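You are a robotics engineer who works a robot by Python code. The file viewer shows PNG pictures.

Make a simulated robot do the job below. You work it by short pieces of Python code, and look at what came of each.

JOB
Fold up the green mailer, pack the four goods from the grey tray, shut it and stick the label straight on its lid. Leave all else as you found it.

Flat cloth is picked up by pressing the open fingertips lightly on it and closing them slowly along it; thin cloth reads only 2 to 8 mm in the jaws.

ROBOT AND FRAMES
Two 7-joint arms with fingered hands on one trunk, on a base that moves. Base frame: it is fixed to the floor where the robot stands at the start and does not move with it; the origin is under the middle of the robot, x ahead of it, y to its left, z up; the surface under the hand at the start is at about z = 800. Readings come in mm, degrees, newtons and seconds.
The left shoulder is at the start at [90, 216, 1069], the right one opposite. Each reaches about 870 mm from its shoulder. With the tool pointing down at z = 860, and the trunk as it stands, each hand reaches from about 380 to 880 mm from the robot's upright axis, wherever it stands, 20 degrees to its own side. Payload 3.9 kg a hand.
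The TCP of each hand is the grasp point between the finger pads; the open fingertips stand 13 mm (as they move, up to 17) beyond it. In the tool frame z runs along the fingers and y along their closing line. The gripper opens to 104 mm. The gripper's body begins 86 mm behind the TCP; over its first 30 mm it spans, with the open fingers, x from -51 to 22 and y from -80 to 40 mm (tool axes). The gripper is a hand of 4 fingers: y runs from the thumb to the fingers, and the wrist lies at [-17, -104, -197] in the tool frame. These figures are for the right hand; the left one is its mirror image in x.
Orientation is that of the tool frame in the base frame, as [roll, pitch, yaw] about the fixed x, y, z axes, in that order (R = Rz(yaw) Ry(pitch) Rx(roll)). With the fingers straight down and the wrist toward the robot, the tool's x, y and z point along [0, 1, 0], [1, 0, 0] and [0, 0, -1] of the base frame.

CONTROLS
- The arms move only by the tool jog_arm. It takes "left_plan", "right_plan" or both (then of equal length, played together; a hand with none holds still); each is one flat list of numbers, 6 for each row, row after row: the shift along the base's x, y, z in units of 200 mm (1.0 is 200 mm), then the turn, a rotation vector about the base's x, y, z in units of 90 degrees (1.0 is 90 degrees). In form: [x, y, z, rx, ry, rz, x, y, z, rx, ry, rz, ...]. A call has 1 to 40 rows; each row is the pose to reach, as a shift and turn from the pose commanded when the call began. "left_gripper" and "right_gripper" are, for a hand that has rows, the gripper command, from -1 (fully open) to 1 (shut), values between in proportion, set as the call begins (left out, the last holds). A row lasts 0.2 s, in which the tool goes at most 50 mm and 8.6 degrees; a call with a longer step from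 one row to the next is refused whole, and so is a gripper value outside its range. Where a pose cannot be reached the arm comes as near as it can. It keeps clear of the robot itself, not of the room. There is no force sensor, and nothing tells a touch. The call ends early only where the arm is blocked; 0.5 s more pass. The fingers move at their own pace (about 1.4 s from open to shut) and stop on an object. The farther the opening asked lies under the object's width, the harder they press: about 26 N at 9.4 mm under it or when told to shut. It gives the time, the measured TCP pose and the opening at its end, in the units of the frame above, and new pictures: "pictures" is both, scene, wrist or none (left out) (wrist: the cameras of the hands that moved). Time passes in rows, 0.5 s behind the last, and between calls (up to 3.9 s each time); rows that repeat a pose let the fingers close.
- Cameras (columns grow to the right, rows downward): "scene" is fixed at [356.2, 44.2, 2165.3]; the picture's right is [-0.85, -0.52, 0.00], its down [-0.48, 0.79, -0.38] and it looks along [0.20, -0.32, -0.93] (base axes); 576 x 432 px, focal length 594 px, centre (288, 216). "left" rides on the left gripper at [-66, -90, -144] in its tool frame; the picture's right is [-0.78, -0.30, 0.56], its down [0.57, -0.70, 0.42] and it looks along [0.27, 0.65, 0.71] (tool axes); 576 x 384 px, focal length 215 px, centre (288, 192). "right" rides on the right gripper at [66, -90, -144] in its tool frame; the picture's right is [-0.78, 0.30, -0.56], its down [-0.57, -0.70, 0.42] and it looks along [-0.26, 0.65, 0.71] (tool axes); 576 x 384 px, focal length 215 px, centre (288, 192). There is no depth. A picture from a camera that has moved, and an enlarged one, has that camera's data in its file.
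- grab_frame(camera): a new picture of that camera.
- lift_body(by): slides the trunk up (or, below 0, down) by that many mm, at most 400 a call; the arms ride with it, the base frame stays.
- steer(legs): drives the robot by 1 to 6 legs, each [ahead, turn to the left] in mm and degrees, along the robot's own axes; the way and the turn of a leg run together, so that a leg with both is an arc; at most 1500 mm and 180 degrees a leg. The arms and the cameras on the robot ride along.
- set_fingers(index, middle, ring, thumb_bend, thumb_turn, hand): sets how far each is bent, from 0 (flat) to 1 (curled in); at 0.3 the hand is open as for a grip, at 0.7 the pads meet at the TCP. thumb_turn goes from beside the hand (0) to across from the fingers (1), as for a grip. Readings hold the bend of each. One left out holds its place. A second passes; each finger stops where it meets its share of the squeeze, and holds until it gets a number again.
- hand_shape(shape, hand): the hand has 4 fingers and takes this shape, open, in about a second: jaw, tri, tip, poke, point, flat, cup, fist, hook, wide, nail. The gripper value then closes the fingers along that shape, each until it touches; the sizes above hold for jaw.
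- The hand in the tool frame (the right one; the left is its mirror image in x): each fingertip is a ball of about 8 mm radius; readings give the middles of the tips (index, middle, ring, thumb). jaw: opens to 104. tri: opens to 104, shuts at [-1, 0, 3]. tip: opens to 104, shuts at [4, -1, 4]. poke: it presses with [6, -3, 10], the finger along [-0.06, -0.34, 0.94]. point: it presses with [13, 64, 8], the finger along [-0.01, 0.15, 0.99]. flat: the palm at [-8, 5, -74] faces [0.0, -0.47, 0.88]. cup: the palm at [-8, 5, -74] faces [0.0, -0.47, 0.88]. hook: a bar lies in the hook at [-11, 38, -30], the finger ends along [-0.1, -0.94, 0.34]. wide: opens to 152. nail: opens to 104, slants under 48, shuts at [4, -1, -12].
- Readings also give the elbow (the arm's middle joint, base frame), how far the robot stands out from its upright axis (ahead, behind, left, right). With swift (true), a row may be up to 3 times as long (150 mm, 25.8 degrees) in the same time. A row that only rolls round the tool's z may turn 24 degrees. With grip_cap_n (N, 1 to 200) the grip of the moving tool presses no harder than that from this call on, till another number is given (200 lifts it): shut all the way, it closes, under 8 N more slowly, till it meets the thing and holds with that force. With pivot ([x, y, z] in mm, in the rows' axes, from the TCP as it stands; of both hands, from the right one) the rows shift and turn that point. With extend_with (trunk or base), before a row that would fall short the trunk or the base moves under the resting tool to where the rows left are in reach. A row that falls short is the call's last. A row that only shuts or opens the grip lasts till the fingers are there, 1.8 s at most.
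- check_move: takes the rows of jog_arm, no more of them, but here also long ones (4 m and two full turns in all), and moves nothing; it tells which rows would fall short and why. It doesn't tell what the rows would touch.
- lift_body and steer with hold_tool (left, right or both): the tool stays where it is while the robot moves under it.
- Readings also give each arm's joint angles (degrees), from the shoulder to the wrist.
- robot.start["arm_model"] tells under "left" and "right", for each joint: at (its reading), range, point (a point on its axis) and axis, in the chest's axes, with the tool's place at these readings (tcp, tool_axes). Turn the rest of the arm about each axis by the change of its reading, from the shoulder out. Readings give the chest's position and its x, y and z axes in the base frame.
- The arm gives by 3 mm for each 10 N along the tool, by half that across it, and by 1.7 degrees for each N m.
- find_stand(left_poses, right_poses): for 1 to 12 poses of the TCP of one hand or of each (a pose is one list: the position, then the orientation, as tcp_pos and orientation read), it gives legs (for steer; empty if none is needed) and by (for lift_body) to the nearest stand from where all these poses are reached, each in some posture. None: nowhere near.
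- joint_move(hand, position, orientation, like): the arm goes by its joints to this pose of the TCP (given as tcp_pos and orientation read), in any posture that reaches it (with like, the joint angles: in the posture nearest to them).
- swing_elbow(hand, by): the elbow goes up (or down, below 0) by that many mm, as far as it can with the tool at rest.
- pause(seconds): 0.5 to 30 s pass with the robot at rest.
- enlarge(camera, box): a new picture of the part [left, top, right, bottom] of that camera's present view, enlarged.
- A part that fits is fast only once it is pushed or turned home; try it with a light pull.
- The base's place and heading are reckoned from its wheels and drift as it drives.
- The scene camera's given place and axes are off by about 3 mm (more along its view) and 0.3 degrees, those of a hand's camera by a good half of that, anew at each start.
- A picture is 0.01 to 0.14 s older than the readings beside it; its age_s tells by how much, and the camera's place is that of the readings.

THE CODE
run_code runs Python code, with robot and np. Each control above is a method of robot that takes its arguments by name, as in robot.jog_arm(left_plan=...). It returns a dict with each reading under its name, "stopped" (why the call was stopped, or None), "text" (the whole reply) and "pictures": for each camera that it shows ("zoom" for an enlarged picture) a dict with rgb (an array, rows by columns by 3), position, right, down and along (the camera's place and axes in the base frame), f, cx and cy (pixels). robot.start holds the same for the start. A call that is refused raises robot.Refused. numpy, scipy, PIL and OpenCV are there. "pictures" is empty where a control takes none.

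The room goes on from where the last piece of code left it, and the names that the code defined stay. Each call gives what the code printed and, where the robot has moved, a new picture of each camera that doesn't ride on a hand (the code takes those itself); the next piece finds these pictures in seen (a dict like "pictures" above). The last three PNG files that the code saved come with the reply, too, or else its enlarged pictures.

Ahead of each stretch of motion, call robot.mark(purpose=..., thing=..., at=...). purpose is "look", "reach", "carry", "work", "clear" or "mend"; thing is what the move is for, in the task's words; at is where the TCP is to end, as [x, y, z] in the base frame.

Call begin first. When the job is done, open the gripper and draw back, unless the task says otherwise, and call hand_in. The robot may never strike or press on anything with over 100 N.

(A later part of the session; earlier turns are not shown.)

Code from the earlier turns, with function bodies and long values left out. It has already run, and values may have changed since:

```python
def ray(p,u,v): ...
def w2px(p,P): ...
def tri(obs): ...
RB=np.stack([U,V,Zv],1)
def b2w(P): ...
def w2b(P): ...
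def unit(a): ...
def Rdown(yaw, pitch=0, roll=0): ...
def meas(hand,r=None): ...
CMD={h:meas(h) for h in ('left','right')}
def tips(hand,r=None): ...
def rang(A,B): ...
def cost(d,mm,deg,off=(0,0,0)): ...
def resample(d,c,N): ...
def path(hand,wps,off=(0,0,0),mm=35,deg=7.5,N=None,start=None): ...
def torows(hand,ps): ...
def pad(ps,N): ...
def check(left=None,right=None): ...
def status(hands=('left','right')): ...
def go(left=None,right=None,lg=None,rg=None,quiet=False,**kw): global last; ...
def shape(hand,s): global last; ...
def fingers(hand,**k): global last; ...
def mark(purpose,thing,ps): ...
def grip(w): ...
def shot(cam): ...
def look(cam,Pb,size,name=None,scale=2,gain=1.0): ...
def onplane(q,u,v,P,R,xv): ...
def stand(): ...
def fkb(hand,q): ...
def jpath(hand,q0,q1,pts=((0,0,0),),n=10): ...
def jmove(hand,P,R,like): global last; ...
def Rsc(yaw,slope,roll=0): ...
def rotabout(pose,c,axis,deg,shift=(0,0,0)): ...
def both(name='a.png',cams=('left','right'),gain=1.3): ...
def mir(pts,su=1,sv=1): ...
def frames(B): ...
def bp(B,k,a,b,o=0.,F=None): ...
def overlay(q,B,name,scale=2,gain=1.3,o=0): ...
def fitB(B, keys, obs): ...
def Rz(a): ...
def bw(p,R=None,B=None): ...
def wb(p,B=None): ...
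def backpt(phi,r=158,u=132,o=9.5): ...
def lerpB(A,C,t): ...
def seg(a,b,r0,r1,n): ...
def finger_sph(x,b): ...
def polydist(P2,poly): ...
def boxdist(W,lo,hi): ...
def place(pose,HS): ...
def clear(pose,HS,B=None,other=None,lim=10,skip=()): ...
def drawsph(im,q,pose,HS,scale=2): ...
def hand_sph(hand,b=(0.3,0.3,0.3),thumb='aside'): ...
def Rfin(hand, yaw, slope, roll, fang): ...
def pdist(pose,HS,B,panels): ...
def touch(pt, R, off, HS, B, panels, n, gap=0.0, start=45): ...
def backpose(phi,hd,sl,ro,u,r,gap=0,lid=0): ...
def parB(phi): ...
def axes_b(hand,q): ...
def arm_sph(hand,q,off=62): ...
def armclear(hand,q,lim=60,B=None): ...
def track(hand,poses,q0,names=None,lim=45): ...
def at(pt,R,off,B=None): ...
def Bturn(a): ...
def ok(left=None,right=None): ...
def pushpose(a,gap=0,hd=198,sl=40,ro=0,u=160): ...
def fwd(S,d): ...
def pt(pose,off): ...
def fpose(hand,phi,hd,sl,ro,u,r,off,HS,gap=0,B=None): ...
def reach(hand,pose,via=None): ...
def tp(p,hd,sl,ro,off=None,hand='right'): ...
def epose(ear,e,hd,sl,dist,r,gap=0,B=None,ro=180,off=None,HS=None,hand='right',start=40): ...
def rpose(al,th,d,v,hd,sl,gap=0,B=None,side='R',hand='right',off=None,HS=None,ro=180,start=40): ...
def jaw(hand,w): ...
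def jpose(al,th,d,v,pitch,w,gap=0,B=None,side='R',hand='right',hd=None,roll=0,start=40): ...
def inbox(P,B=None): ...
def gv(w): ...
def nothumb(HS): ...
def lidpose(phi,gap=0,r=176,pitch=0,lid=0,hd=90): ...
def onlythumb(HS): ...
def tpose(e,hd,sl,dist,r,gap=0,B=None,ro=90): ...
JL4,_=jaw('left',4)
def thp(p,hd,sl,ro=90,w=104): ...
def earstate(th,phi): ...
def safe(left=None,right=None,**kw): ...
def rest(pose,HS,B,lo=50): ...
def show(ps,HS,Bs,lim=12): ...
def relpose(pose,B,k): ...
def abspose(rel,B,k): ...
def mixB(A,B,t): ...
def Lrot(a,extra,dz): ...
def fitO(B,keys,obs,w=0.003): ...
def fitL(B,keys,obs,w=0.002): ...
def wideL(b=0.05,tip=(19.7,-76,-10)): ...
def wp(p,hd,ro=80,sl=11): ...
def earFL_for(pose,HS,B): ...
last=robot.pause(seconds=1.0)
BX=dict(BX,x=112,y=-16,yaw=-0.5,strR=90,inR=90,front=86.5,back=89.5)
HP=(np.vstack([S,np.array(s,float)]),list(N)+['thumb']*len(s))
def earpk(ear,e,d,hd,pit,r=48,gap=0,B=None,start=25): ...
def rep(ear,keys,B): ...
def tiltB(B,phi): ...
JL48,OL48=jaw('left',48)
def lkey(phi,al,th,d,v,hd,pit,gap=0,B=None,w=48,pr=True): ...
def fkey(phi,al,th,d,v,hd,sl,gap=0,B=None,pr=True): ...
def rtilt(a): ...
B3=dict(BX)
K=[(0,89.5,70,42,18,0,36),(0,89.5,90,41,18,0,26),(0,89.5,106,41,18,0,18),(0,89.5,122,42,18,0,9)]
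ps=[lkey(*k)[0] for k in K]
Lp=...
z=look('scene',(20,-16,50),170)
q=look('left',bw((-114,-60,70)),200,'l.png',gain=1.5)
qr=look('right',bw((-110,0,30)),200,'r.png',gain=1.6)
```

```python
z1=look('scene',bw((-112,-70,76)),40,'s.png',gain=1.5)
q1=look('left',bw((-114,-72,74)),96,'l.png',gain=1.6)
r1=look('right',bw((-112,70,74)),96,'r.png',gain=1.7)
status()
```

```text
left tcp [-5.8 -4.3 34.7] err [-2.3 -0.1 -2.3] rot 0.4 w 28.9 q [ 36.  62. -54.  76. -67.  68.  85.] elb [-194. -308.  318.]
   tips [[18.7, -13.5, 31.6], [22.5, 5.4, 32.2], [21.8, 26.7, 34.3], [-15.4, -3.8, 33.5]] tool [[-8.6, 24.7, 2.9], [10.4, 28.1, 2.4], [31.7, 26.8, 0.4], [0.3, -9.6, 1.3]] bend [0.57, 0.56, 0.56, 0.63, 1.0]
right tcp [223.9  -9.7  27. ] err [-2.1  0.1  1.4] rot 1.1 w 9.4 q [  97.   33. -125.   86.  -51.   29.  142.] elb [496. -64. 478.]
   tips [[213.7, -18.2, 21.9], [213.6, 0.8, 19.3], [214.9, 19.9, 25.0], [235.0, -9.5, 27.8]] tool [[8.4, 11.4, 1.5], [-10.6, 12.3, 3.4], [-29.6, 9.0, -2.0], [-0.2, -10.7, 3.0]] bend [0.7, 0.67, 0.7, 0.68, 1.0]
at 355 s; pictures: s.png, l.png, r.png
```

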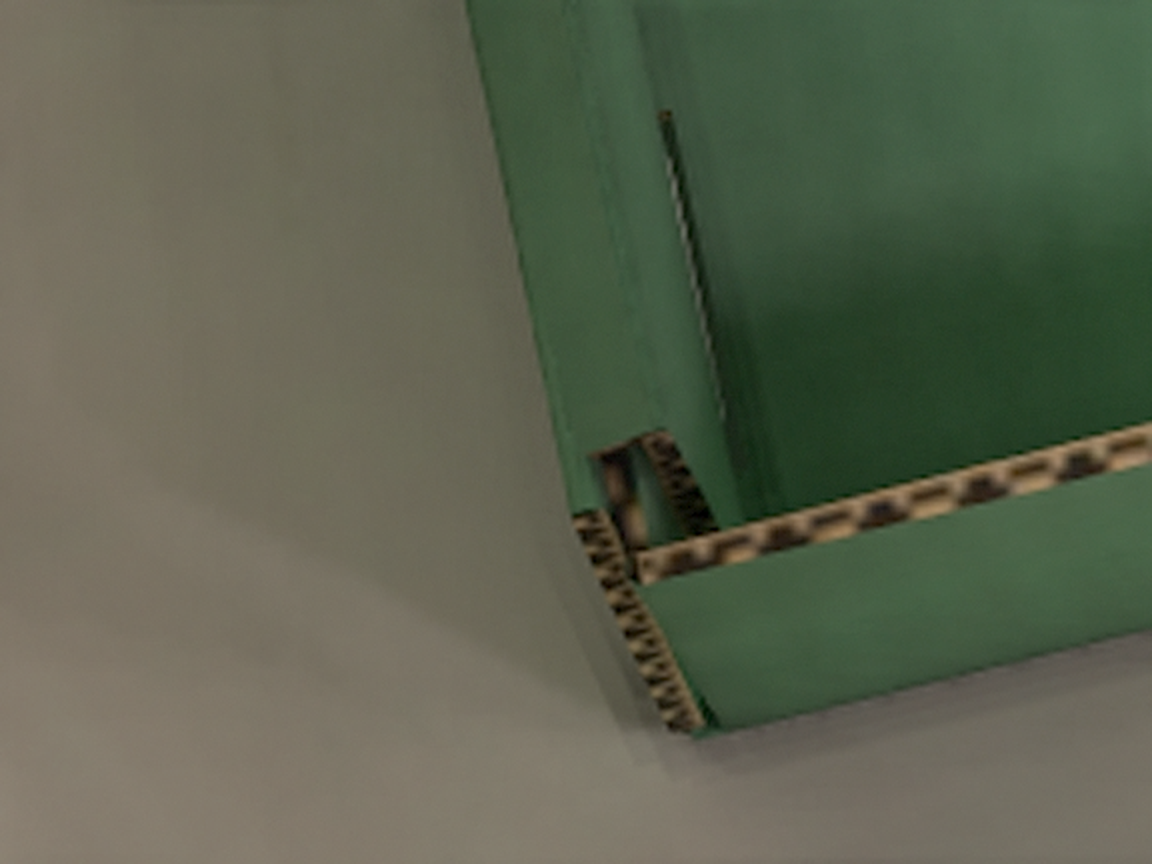

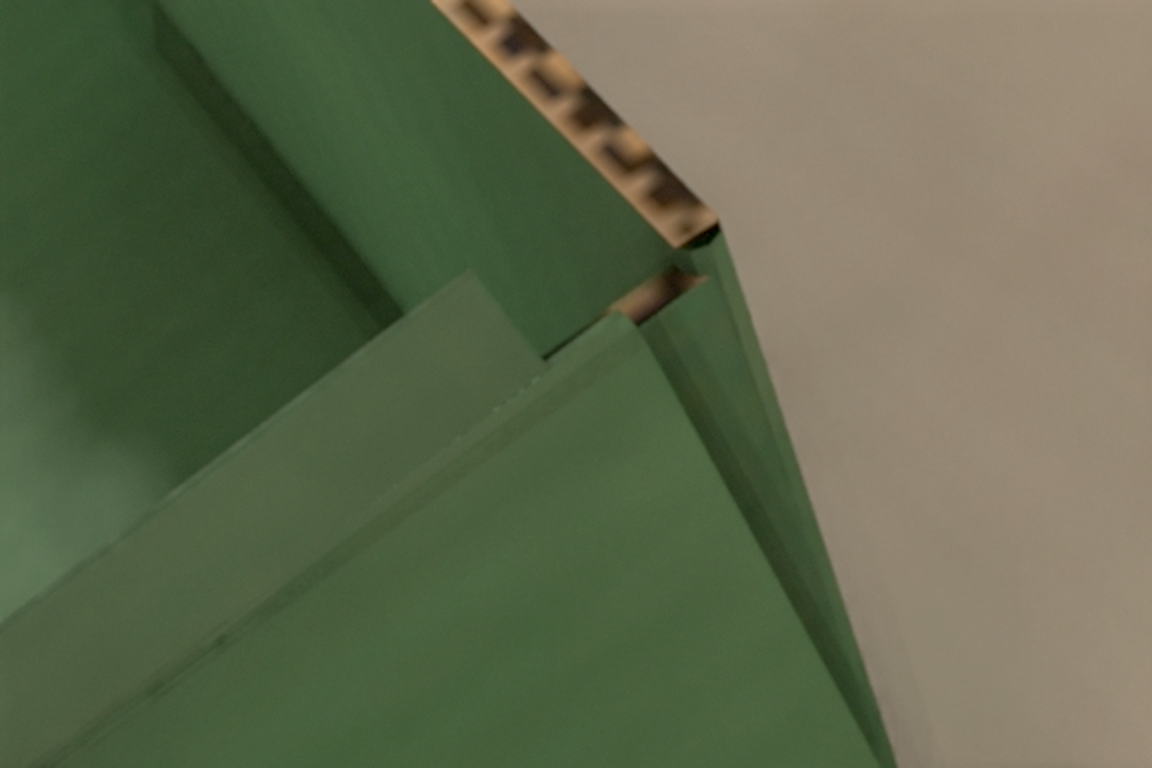

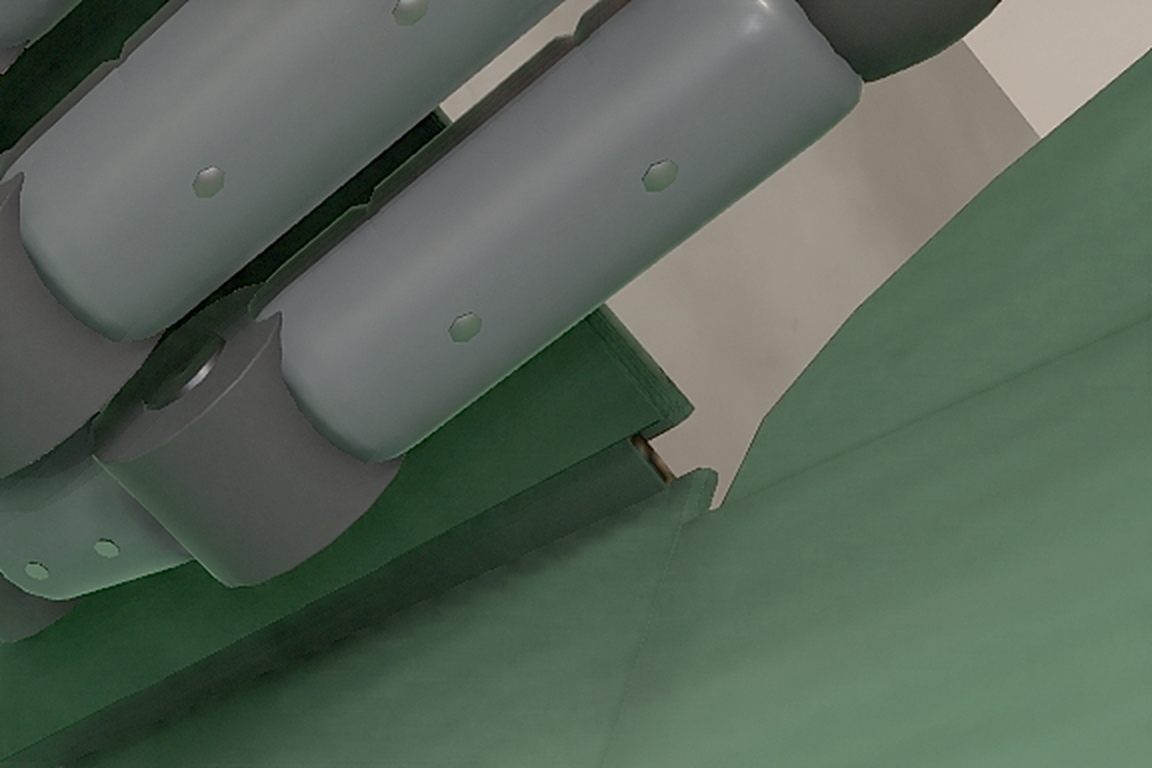

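```python
r=robot.grab_frame(camera='right'); print(r.keys()); print(r['text'][:1500])
r1=look('right',bw((-111,-40,4)),70,'r.png',gain=1.8)
r2=look('right',bw((-111,40,4)),70,'r2.png',gain=1.8)
z=look('scene',(20,-16,50),170); overlay(z,B3,'s.png');
```

```text
dict_keys(['stopped', 'text', 'taken', 'pictures'])
taken
at 355 s; pictures: r.png, r2.png, s.png
```

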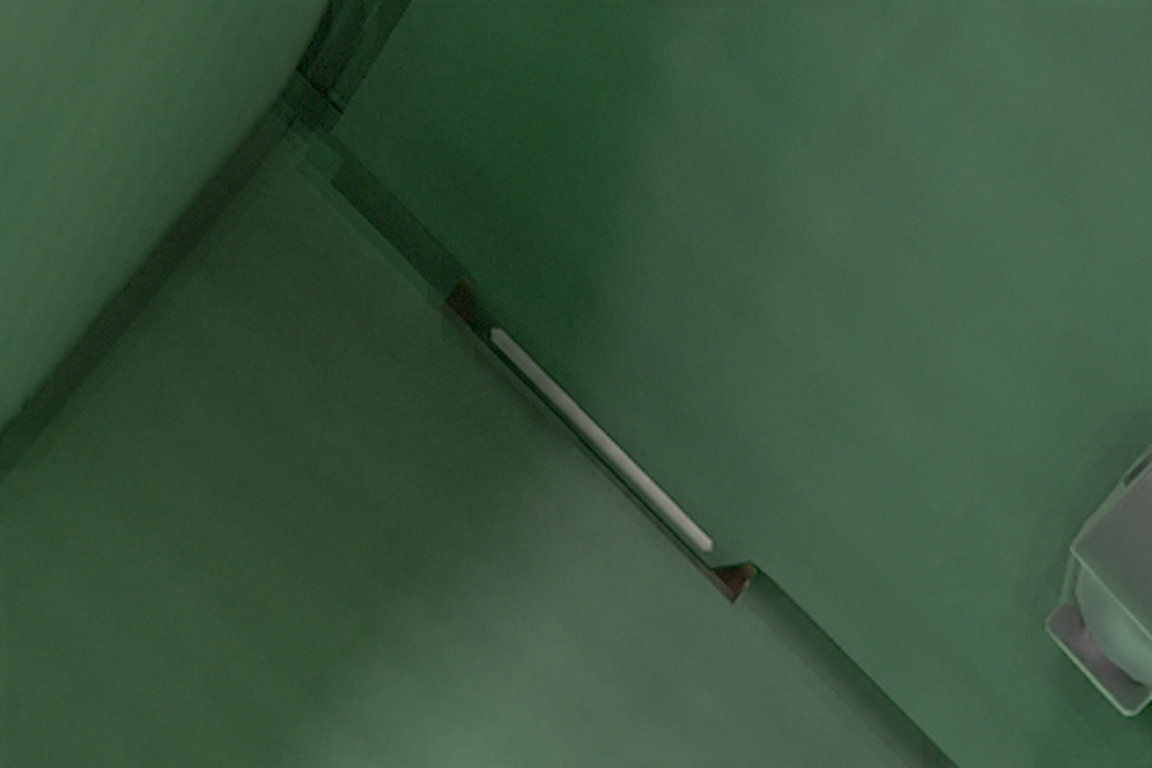

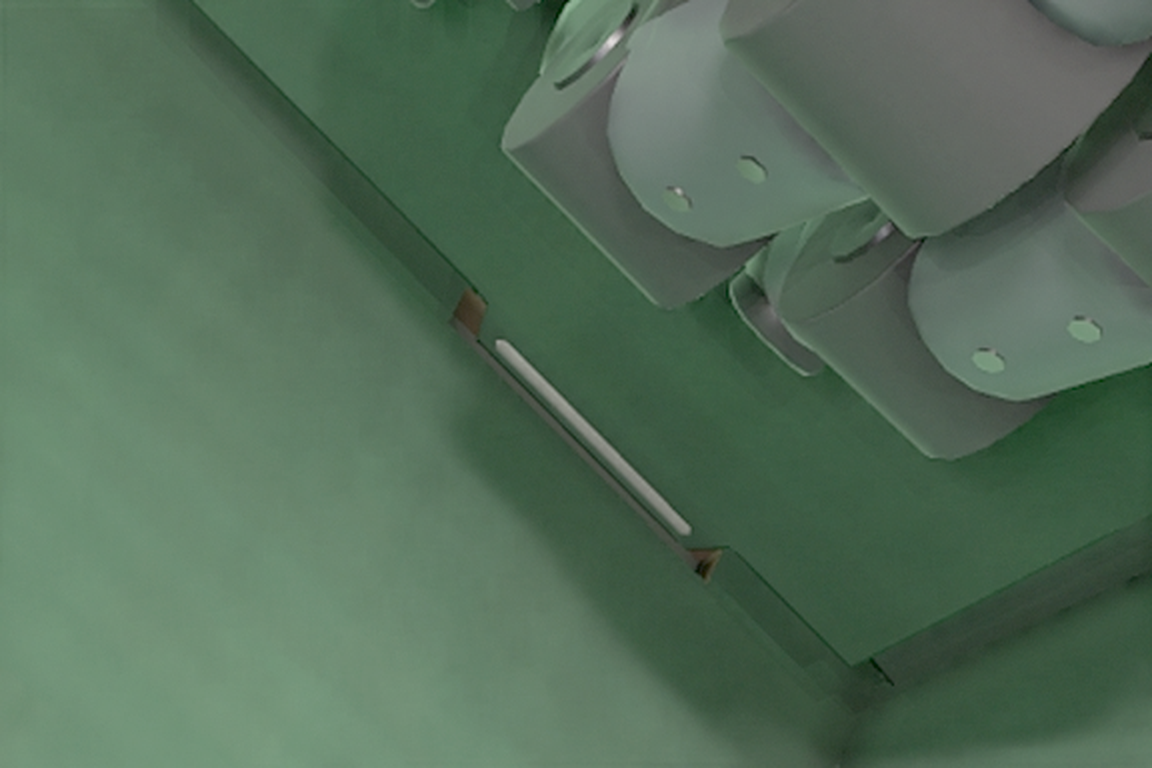

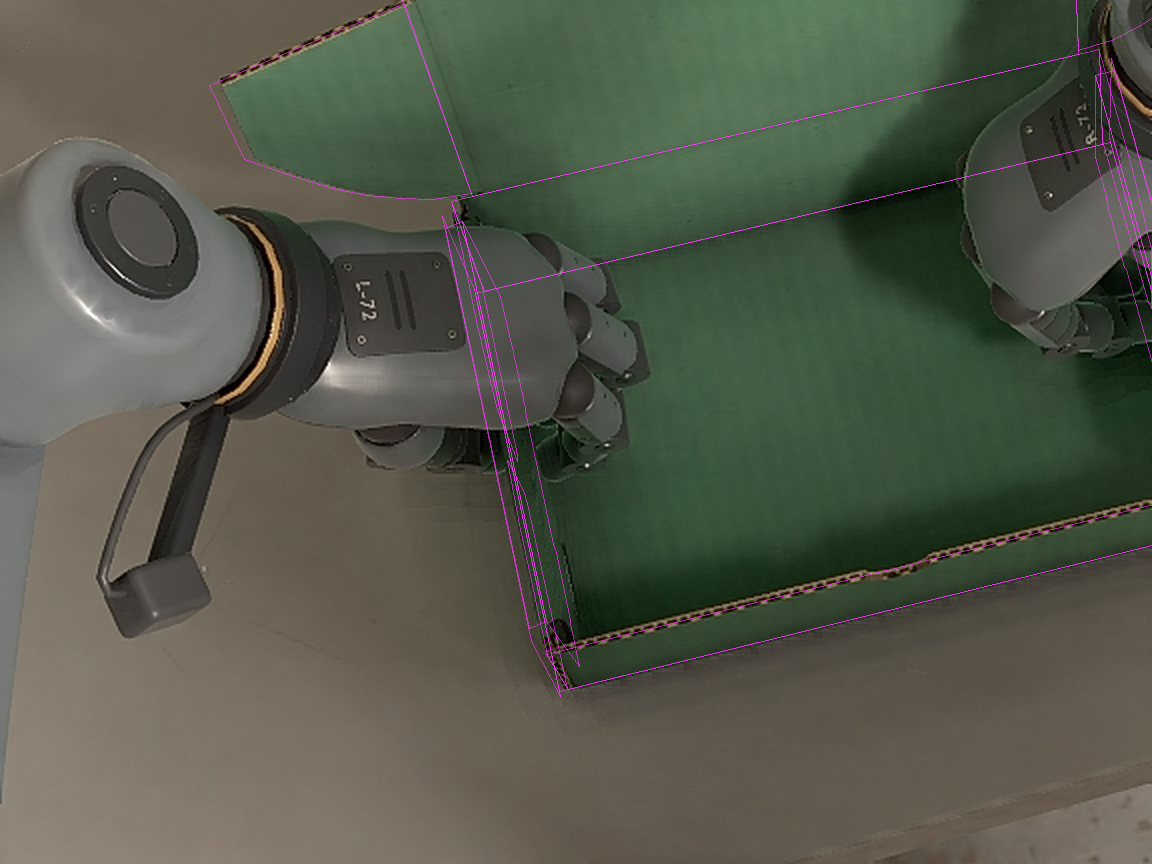

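```python
obs=[(z,'front',-114.5,-150.5,562,652),(z,'back',-114.5,150,463,198),(z,'base',-117.5,-75,569,690),(z,'front',0,-146,896,575),(z,'dustL',-173,267,220,81)]
Bf=fitB(BX,['x','y','yaw','front','back'],obs)
BX.update(x=round(Bf['x'],1),y=round(Bf['y'],1),yaw=round(Bf['yaw'],1),outL=90,strL=65,inL=115,earFL=90,earBL=90)
HPR=(HP[0]*[-1,1,1,1],HP[1]); PTR=np.array([7.,0,3]); PKR=np.array([6,-3,10.])
Q=Rz(BX['yaw'])
Rpk=Rdown(114,25)
tgt=at((-108.5,-58,98),Rpk,PTR)
print(clear(tgt,HPR,BX,other=(meas('left'),JL4 if isinstance(JL4[1],list) else JL4[0]),lim=20))
rc=CMD['right']
w=[bw((116,5,45),Rdown(180,-12)),bw((113,3,80),Rdown(178,0)),bw((100,-5,115),Rdown(168,6)),bw((60,-25,128),Rdown(150,14))]
R1=path('right',w,mm=36)
R2=path('right',[(bw((-40,-50,118)),Q@Rdown(124,22)),(bw((-95,-58,106)),Q@Rpk),pt(tgt,PTR)],PTR,mm=36,start=R1[-1])
for p in R1: print(inbox(p[0]).round(),clear(p,jaw('right',30)[0],BX,lim=5))
for p in R2: print(inbox(p[0]).round(),clear(p,HPR,BX,other=(meas('left'),jaw('left',9)[0]),lim=10))
print(ok(None,R1+R2)); q=track('right',(R1+R2)[::2]+[tgt],last['right_joint angles'])
```

```text
{'x': 113.3, 'y': -14.6, 'yaw': -1.6, 'front': 84.4, 'back': 84.7} res mm [1.6 0.4 0.5 1.  0.6]
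{'indextip/strL': 20, 'indextip/inL': 20, 'index/hand': 17, 'middle/hand': 15, 'ring/hand': 16}
[115.   6.  40.] {}
[115.   4.  57.] {}
[113.   3.  76.] {}
[107.  -0.  95.] {}
[100.  -5. 115.] {}
[ 87. -12. 119.] {}
[ 73. -18. 124.] {}
[ 60. -25. 128.] {}
[ 36. -31. 126.] {}
[ 12. -36. 124.] {}
[-13. -42. 122.] {}
[-38. -48. 120.] {}
[-71. -53. 113.] {}
[-102.  -56.  101.] {}
every row is in reach
0 0.0 [ 77.  45. -97.  90. -82.  41. 153.] elb [577. -75. 408.] wr [281.   5. 256.] {}
1 0.0 [  82.   55. -106.  100.  -65.   24.  141.] elb [612. -87. 446.] wr [327.  -4. 275.] {}
2 0.1 [  98.   57. -127.  118.   -7.   -5.   97.] elb [607. -94. 511.] wr [338. -35. 299.] {}
3 0.0 [ 64.  60. -93. 129.  19. -34.  61.] elb [ 656. -117.  387.] wr [320. -81. 296.] {}
4 0.0 [ 33.  40. -69. 128.   5. -58.  51.] elb [ 620. -179.  236.] wr [ 279. -130.  286.] {}
5 0.0 [ 21.  19. -68. 118. -18. -69.  53.] elb [ 538. -240.  163.] wr [ 215. -177.  271.] {}
6 0.0 [ 25.   5. -75. 102. -32. -77.  70.] elb [ 465. -239.  162.] wr [ 132. -217.  250.] {}
7 0.0 [ 31.  -0. -79.  92. -31. -80.  78.] elb [ 433. -224.  175.] wr [  93. -226.  235.] {}
at 355 s; pictures: scene
```

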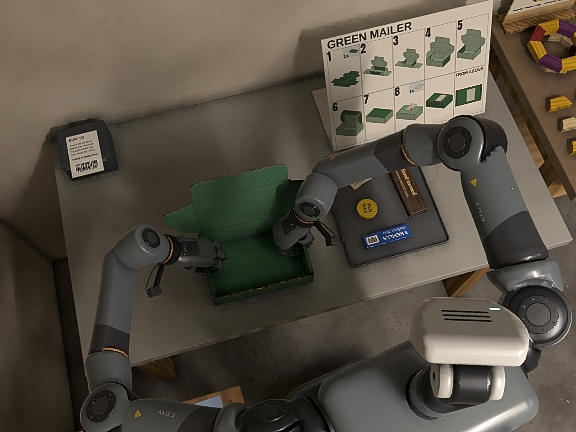

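```python
m=meas('right'); s0=(m[0]+[3,0,4],rc[1])
R1=[(rc[0]+[0,0,3],rc[1]),s0]+path('right',w,mm=36,start=s0)
mark('clear','right wall of the green mailer',R1)
safe(right=R1,rg=gv(34),quiet=True)
shape('right','poke')
R2=path('right',[(bw((-40,-50,118)),Q@Rdown(124,22)),(bw((-95,-58,108)),Q@Rpk),(bw((-108.5,-58,100)),Q@Rpk)],PTR,mm=30)
mark('reach','top of the left side wall',R2)
safe(right=R2); status(('left',))
z=look('scene',(20,-16,50),170); overlay(z,BX,'s.png')
q=shot('left'); overlay(q,BX,'l.png')
qr=shot('right'); overlay(qr,BX,'r.png');
```

```text
["right joints allow a turn about the tool's z of: [110.0, -350.0]"]
["right joints allow a turn about the tool's z of: [70.0, -170.0]"]
right tcp [  9.7 -69.7  97.2] err [-0.5 -1.6 -5.5] rot 1.2 w 0.1 q [  95.    4. -114.  103.   21.  -82.  133.] elb [357. -93. 422.]
   tips [[2.3, -71.1, 94.2], [27.9, -85.5, 137.3], [48.2, -84.8, 144.4], [11.0, -90.0, 132.1]] tool [[7.4, 0.2, 3.3], [-10.8, -3.5, -45.4], [-29.9, -7.3, -54.7], [6.5, -3.5, -39.7]] bend [0.71, 0.93, 0.95, 1.0, 1.0]
left tcp [-4.3 -3.7 35.2] err [-0.9  0.6 -1.8] rot 0.1 w 11.2 q [ 37.  62. -54.  77. -67.  68.  86.] elb [-192. -304.  320.]
   tips [[13.4, -12.2, 31.9], [13.9, 7.0, 33.7], [13.4, 27.0, 36.2], [-6.0, -2.6, 33.0]] tool [[-8.1, 18.0, 3.3], [11.1, 18.0, 1.5], [31.1, 16.9, -0.9], [1.0, -1.7, 2.2]] bend [0.63, 0.64, 0.64, 0.71, 1.0]
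at 361 s; pictures: scene, s.png, l.png, r.png
```

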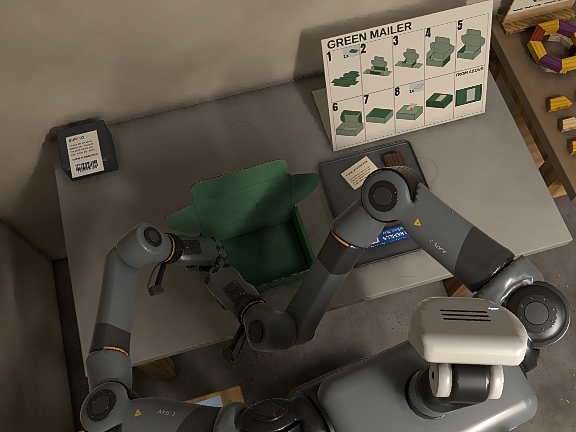

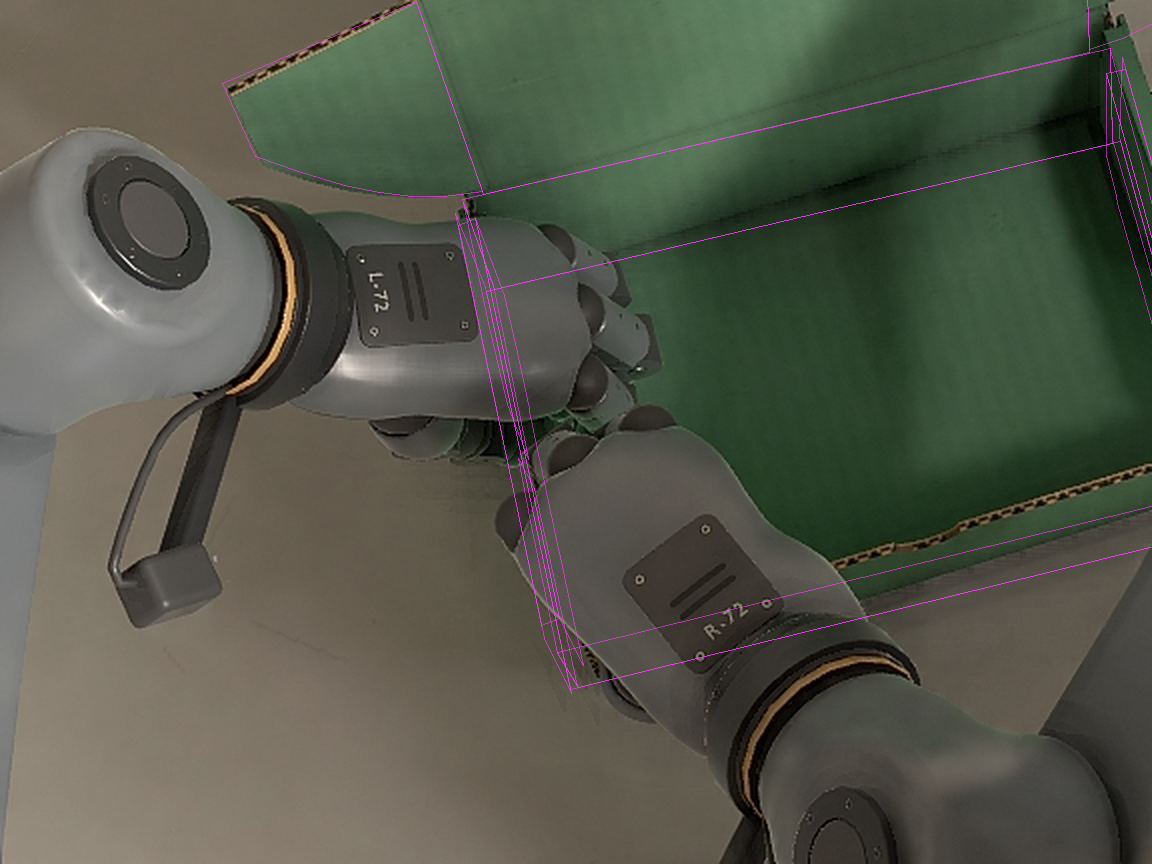

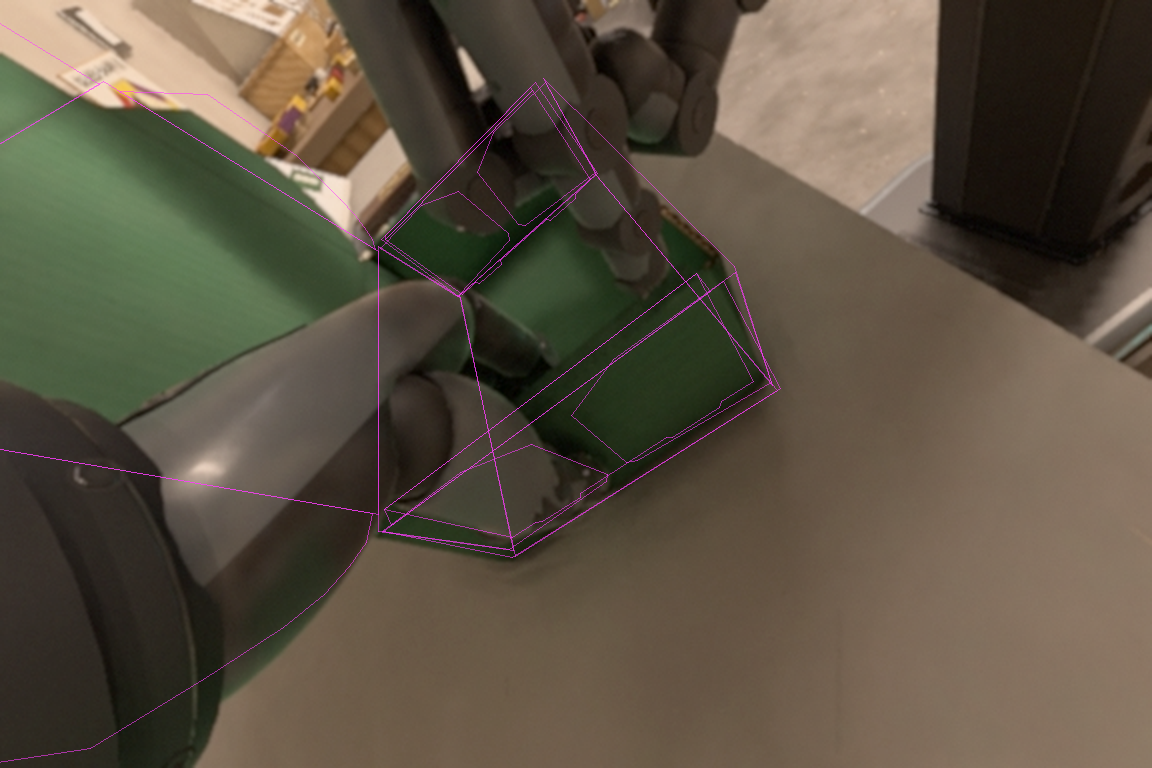

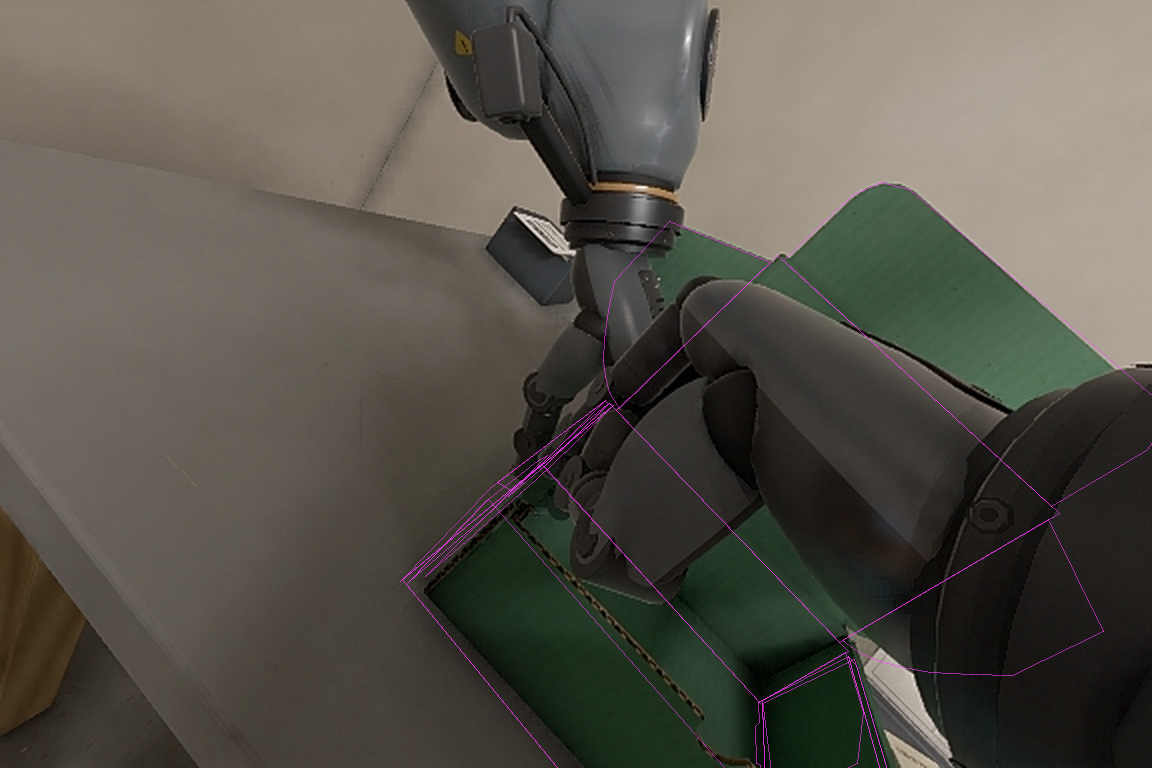

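```python
zr=look('right',bw((-108,-70,76)),110,'r2.png',gain=1.7)
zl=look('left',bw((-108,-62,80)),110,'l2.png',gain=1.7)
obs=[(z,'back',-114.5,150,474,199),(z,'front',0,-146,926,545),(z,'dustL',-173,267,229,93),(z,'back',114.5,150,1112,17),(qr,'base',-117.5,-76.5,426,591),(qr,'front',-114.5,-150.5,512,517),(qr,'lid',-107,296,781,257),(qr,'back',114.5,150,848,631)]
Bf=fitB(BX,['x','y','yaw','front','back'],obs)
overlay(q,Bf,'l.png'); print(inbox(tips('right')[0],Bf), inbox(tips('left'),Bf) if False else [inbox(t,Bf).round(1) for t in tips('left')])
```

```text
{'x': 120.1, 'y': -3.0, 'yaw': 1.6, 'front': 82.0, 'back': 87.1} res mm [3.6 1.6 1.  4.1 1.5 1.8 0.5 5.6]
[-119.63731968  -64.84386751   94.23817733] [array([-106.8,   -6.3,   31.9]), array([-105.8,   12.9,   33.7]), array([-105.9,   32.9,   36.2]), array([-126. ,    3.9,   33. ])]
at 361 s; pictures: r2.png, l2.png, l.png
```

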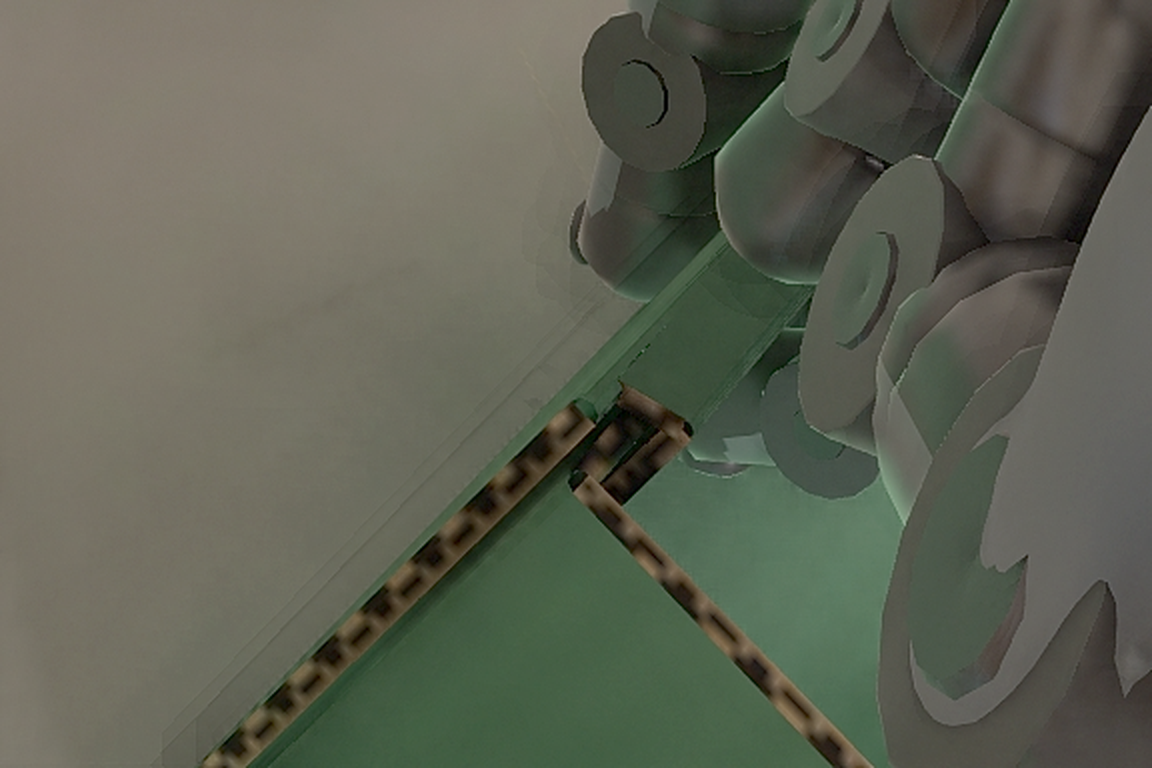

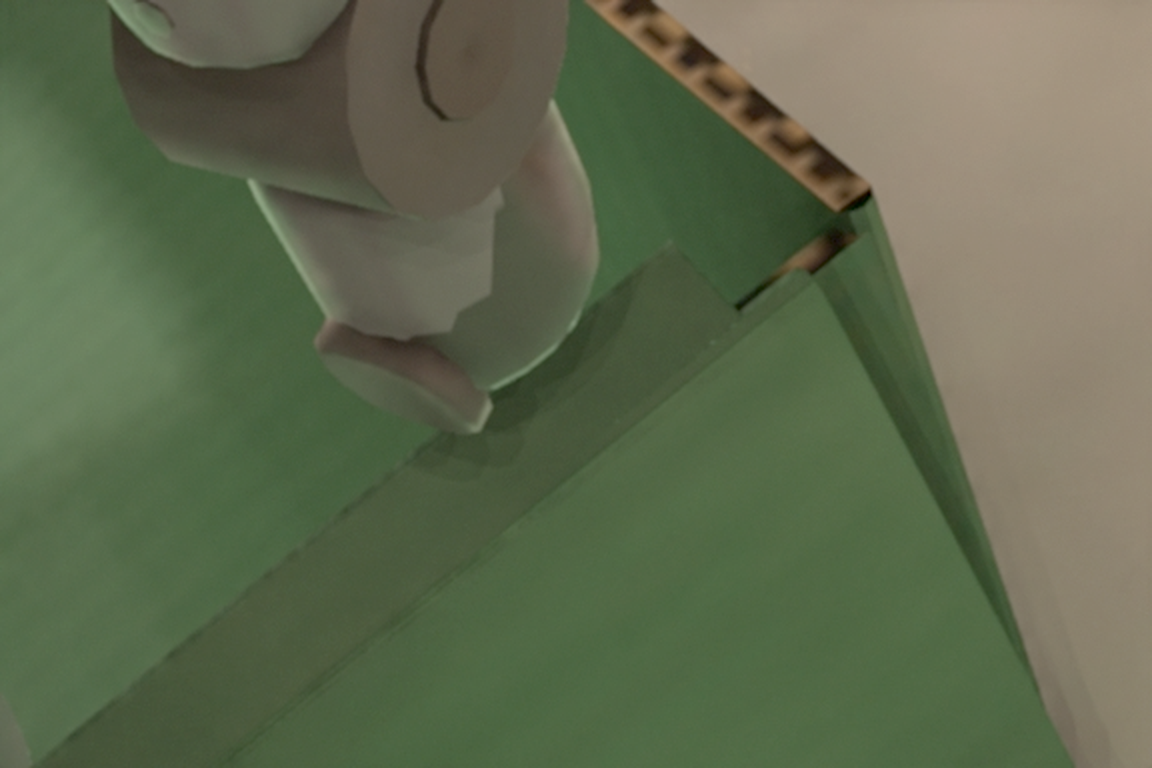

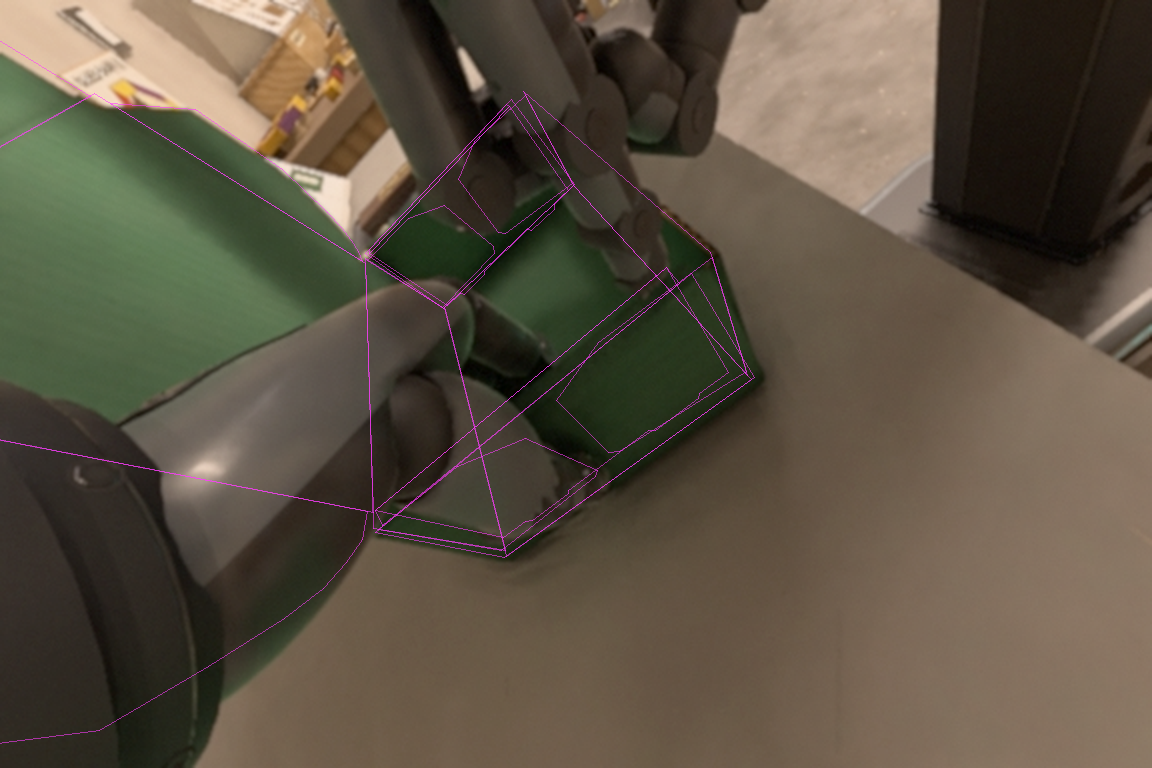

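```python
print(zr['rgb'].shape)
for nm,a,b in [('inner',(690,426),(671,243)),('outer',(622,383),(738,310)),('wallcorner',(580,403),(803,272)),('frontcorner',(577,482),(868,192))]:
    print(nm,tri([(zr,a[0]/2,a[1]/2),(zl,b[0]/2,b[1]/2)]))
print(tips('right')[0])
```

```text
(384, 576, 3)
inner (array([ 665.28448599, -162.70536274,  880.3333985 ]), [array([-9.4,  0.9]), array([-11. ,  -4.9])])
outer (array([ 669.18911966, -158.01138454,  878.54729919]), [array([-10.2,   0.6]), array([-12.3,  -5.3])])
wallcorner (array([ 666.68014418, -154.44693681,  878.15166615]), [array([-8. ,  0.4]), array([-9.6, -4. ])])
frontcorner (array([ 660.06648117, -153.18355636,  877.20573454]), [array([-12.5,   0.5]), array([-14.4,  -5.9])])
[  2.27236928 -71.1351439   94.23817733]
at 361 s; pictures: none, as the robot has not moved
```

```python
for nm,a,b in [('inner',(690,426),(671,243)),('outer',(622,383),(738,310)),('wallcorner',(580,403),(803,272)),('frontcorner',(577,482),(868,192))]:
    print(nm,w2b(tri([(zr,a[0]/2,a[1]/2),(zl,b[0]/2,b[1]/2)])[0]).round(1))
# each camera alone, at h=81.3
def onh(q,u,v,h):
    o,d=ray(q,u,v); o=w2b(o); d=RB.T@d; return o+d*(h-o[2])/d[2]
print('R alone',onh(zr,345,213,81.3).round(1),onh(zr,405,146,81.3).round(1),' L alone',onh(zl,335.5,121.5,81.3).round(1),onh(zl,20,380,81.3).round(1))
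print('tip in R zoom',w2px(zr,b2w(tips('right')[0]))*2,'in L zoom',w2px(zl,b2w(tips('right')[0]))*2)
```

```text
inner [ 10.3 -82.2  80.3]
outer [  4.2 -82.6  78.5]
wallcorner [  3.2 -86.8  78.2]
frontcorner [  6.8 -92.5  77.2]
R alone [ 11.2 -81.7  81.3] [ 11.  -57.3  81.3]  L alone [  7.4 -82.6  81.3] [  6.5 -32.6  81.3]
tip in R zoom [767.3894139  189.21014054] in L zoom [453.77250661 280.75116147]
at 361 s; pictures: none, as the robot has not moved
```

```python
BX.update(x=120,y=-5,yaw=1.6)
c=CMD['right']; d=np.array([11-2.3,-66+71.1,0])
Rp=[(c[0]+d*0.8+[0,0,0],c[1]),(c[0]+d+[0,0,-3],c[1]),(c[0]+d+[0,0,-8],c[1]),(c[0]+d+[0,0,-13],c[1]),(c[0]+d+[0,0,-17],c[1])]
mark('work','top of the left side wall',Rp)
safe(right=Rp); status(('left',))
zr=look('right',(8,-70,76),110,'r2.png',gain=1.7)
zl=look('left',(8,-66,80),110,'l2.png',gain=1.7)
```

```text
["right joints allow a turn about the tool's z of: [70.0, -180.0]"]
right tcp [ 19.1 -62.9  88.4] err [0.2 0.  2.7] rot 0.6 w 0.1 q [  94.    4. -117.  102.   19.  -82.  135.] elb [360. -92. 421.]
   tips [[11.1, -62.2, 85.9], [37.8, -79.1, 128.1], [58.3, -78.5, 134.8], [20.9, -83.6, 123.0]] tool [[7.1, 2.3, 3.9], [-10.8, -3.5, -45.4], [-29.9, -7.3, -54.7], [6.5, -3.5, -39.7]] bend [0.7, 0.93, 0.95, 1.0, 1.0]
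left tcp [-2.6 -3.5 35.5] err [ 0.8  0.8 -1.5] rot 0.4 w 11.8 q [ 36.  61. -54.  76. -67.  68.  85.] elb [-190. -306.  321.]
   tips [[15.1, -12.0, 32.1], [15.6, 7.2, 33.9], [15.0, 27.2, 36.3], [-4.3, -2.4, 33.3]] tool [[-8.1, 18.0, 3.3], [11.1, 18.0, 1.5], [31.1, 16.9, -0.9], [1.0, -1.7, 2.2]] bend [0.63, 0.64, 0.64, 0.71, 1.0]
at 362 s; pictures: scene, r2.png, l2.png
```

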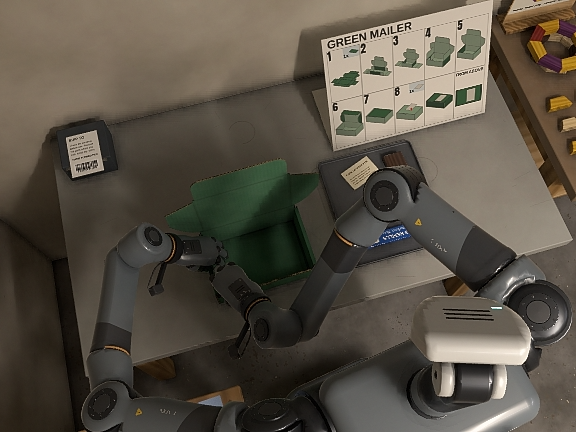

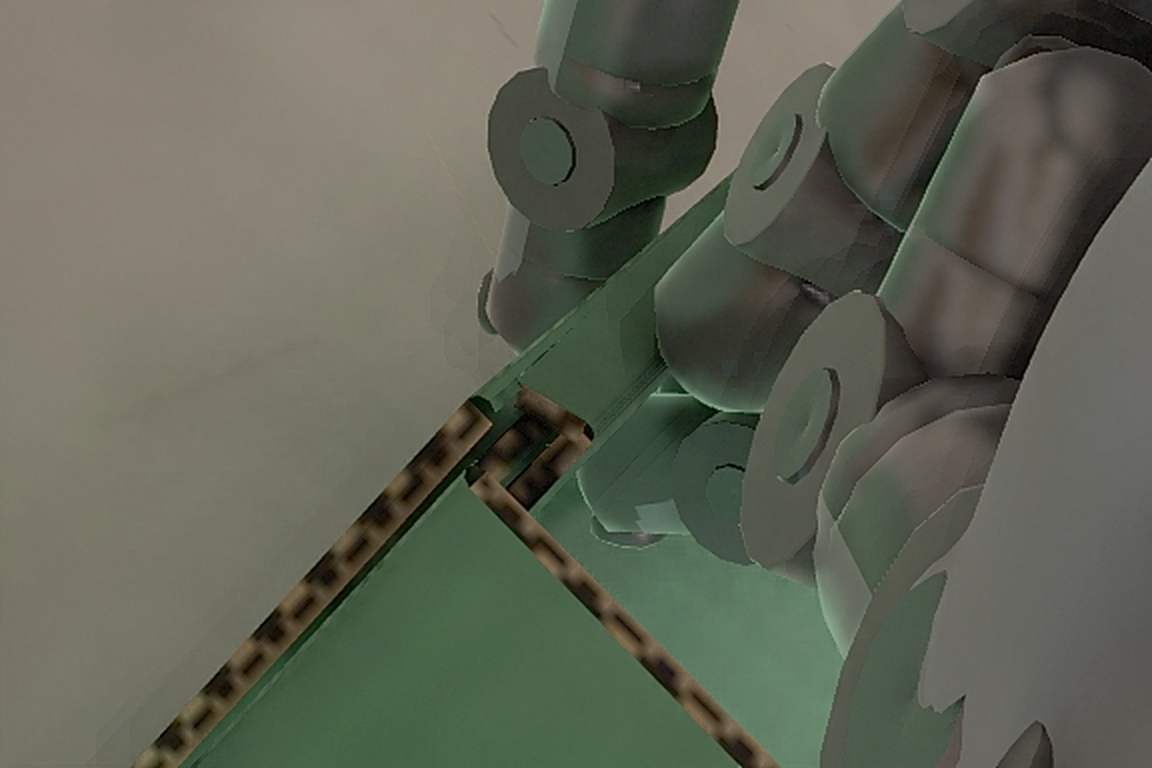

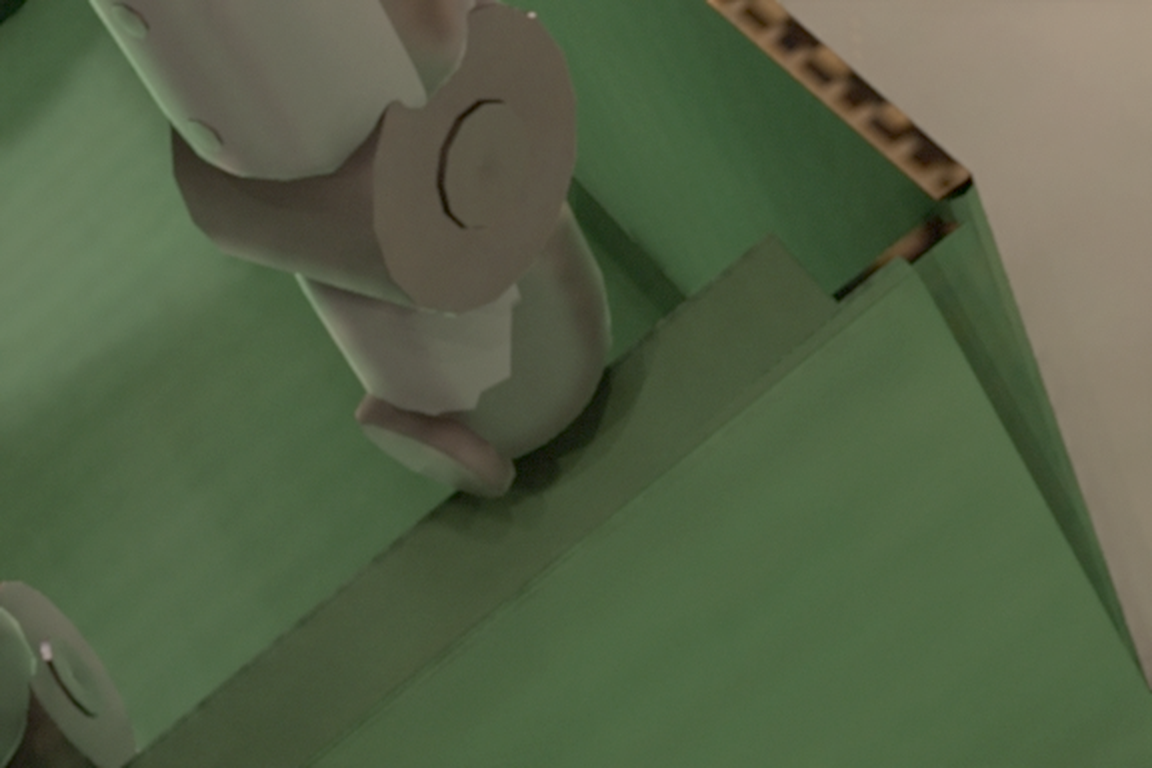

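```python
c=CMD['right']; l=CMD['left']
Rp=[(c[0]+[0,0,-z],c[1]) for z in (2,4,6,7,7,7)]
mark('work','top of the left side wall',Rp)
safe(left=[l]*6,right=Rp,lg=1,grip_cap_n=10)
zr=look('right',(8,-70,76),110,'r2.png',gain=1.7)
zl=look('left',(8,-66,80),110,'l2.png',gain=1.7)
```

```text
["left joints allow a turn about the tool's z of: [200.0, -60.0]", "right joints allow a turn about the tool's z of: [70.0, -180.0]"]
left tcp [-3.5 -4.5 36.4] err [-0.  -0.3 -0.6] rot 0.5 w 9.5 q [ 36.  61. -54.  76. -67.  68.  85.] elb [-190. -306.  321.]
   tips [[14.9, -13.4, 32.2], [14.7, 6.1, 34.8], [15.7, 26.1, 36.6], [-8.0, -4.0, 34.6]] tool [[-8.4, 18.7, 4.0], [11.1, 18.0, 1.5], [31.1, 18.5, -0.2], [0.4, -4.5, 1.8]] bend [0.62, 0.63, 0.62, 0.71, 1.0]
right tcp [ 19.8 -62.5  86.7] err [0.9 0.4 8. ] rot 0.8 w 0.1 q [  93.    3. -117.  101.   18.  -82.  136.] elb [360. -94. 418.]
   tips [[12.3, -63.2, 83.9], [38.9, -79.1, 126.1], [59.5, -78.6, 132.6], [21.2, -83.1, 122.2]] tool [[7.1, 0.8, 3.6], [-10.8, -3.5, -45.4], [-29.9, -7.3, -54.7], [7.0, -2.4, -40.4]] bend [0.71, 0.93, 0.95, 1.0, 1.0]
at 364 s; pictures: scene, r2.png, l2.png
```

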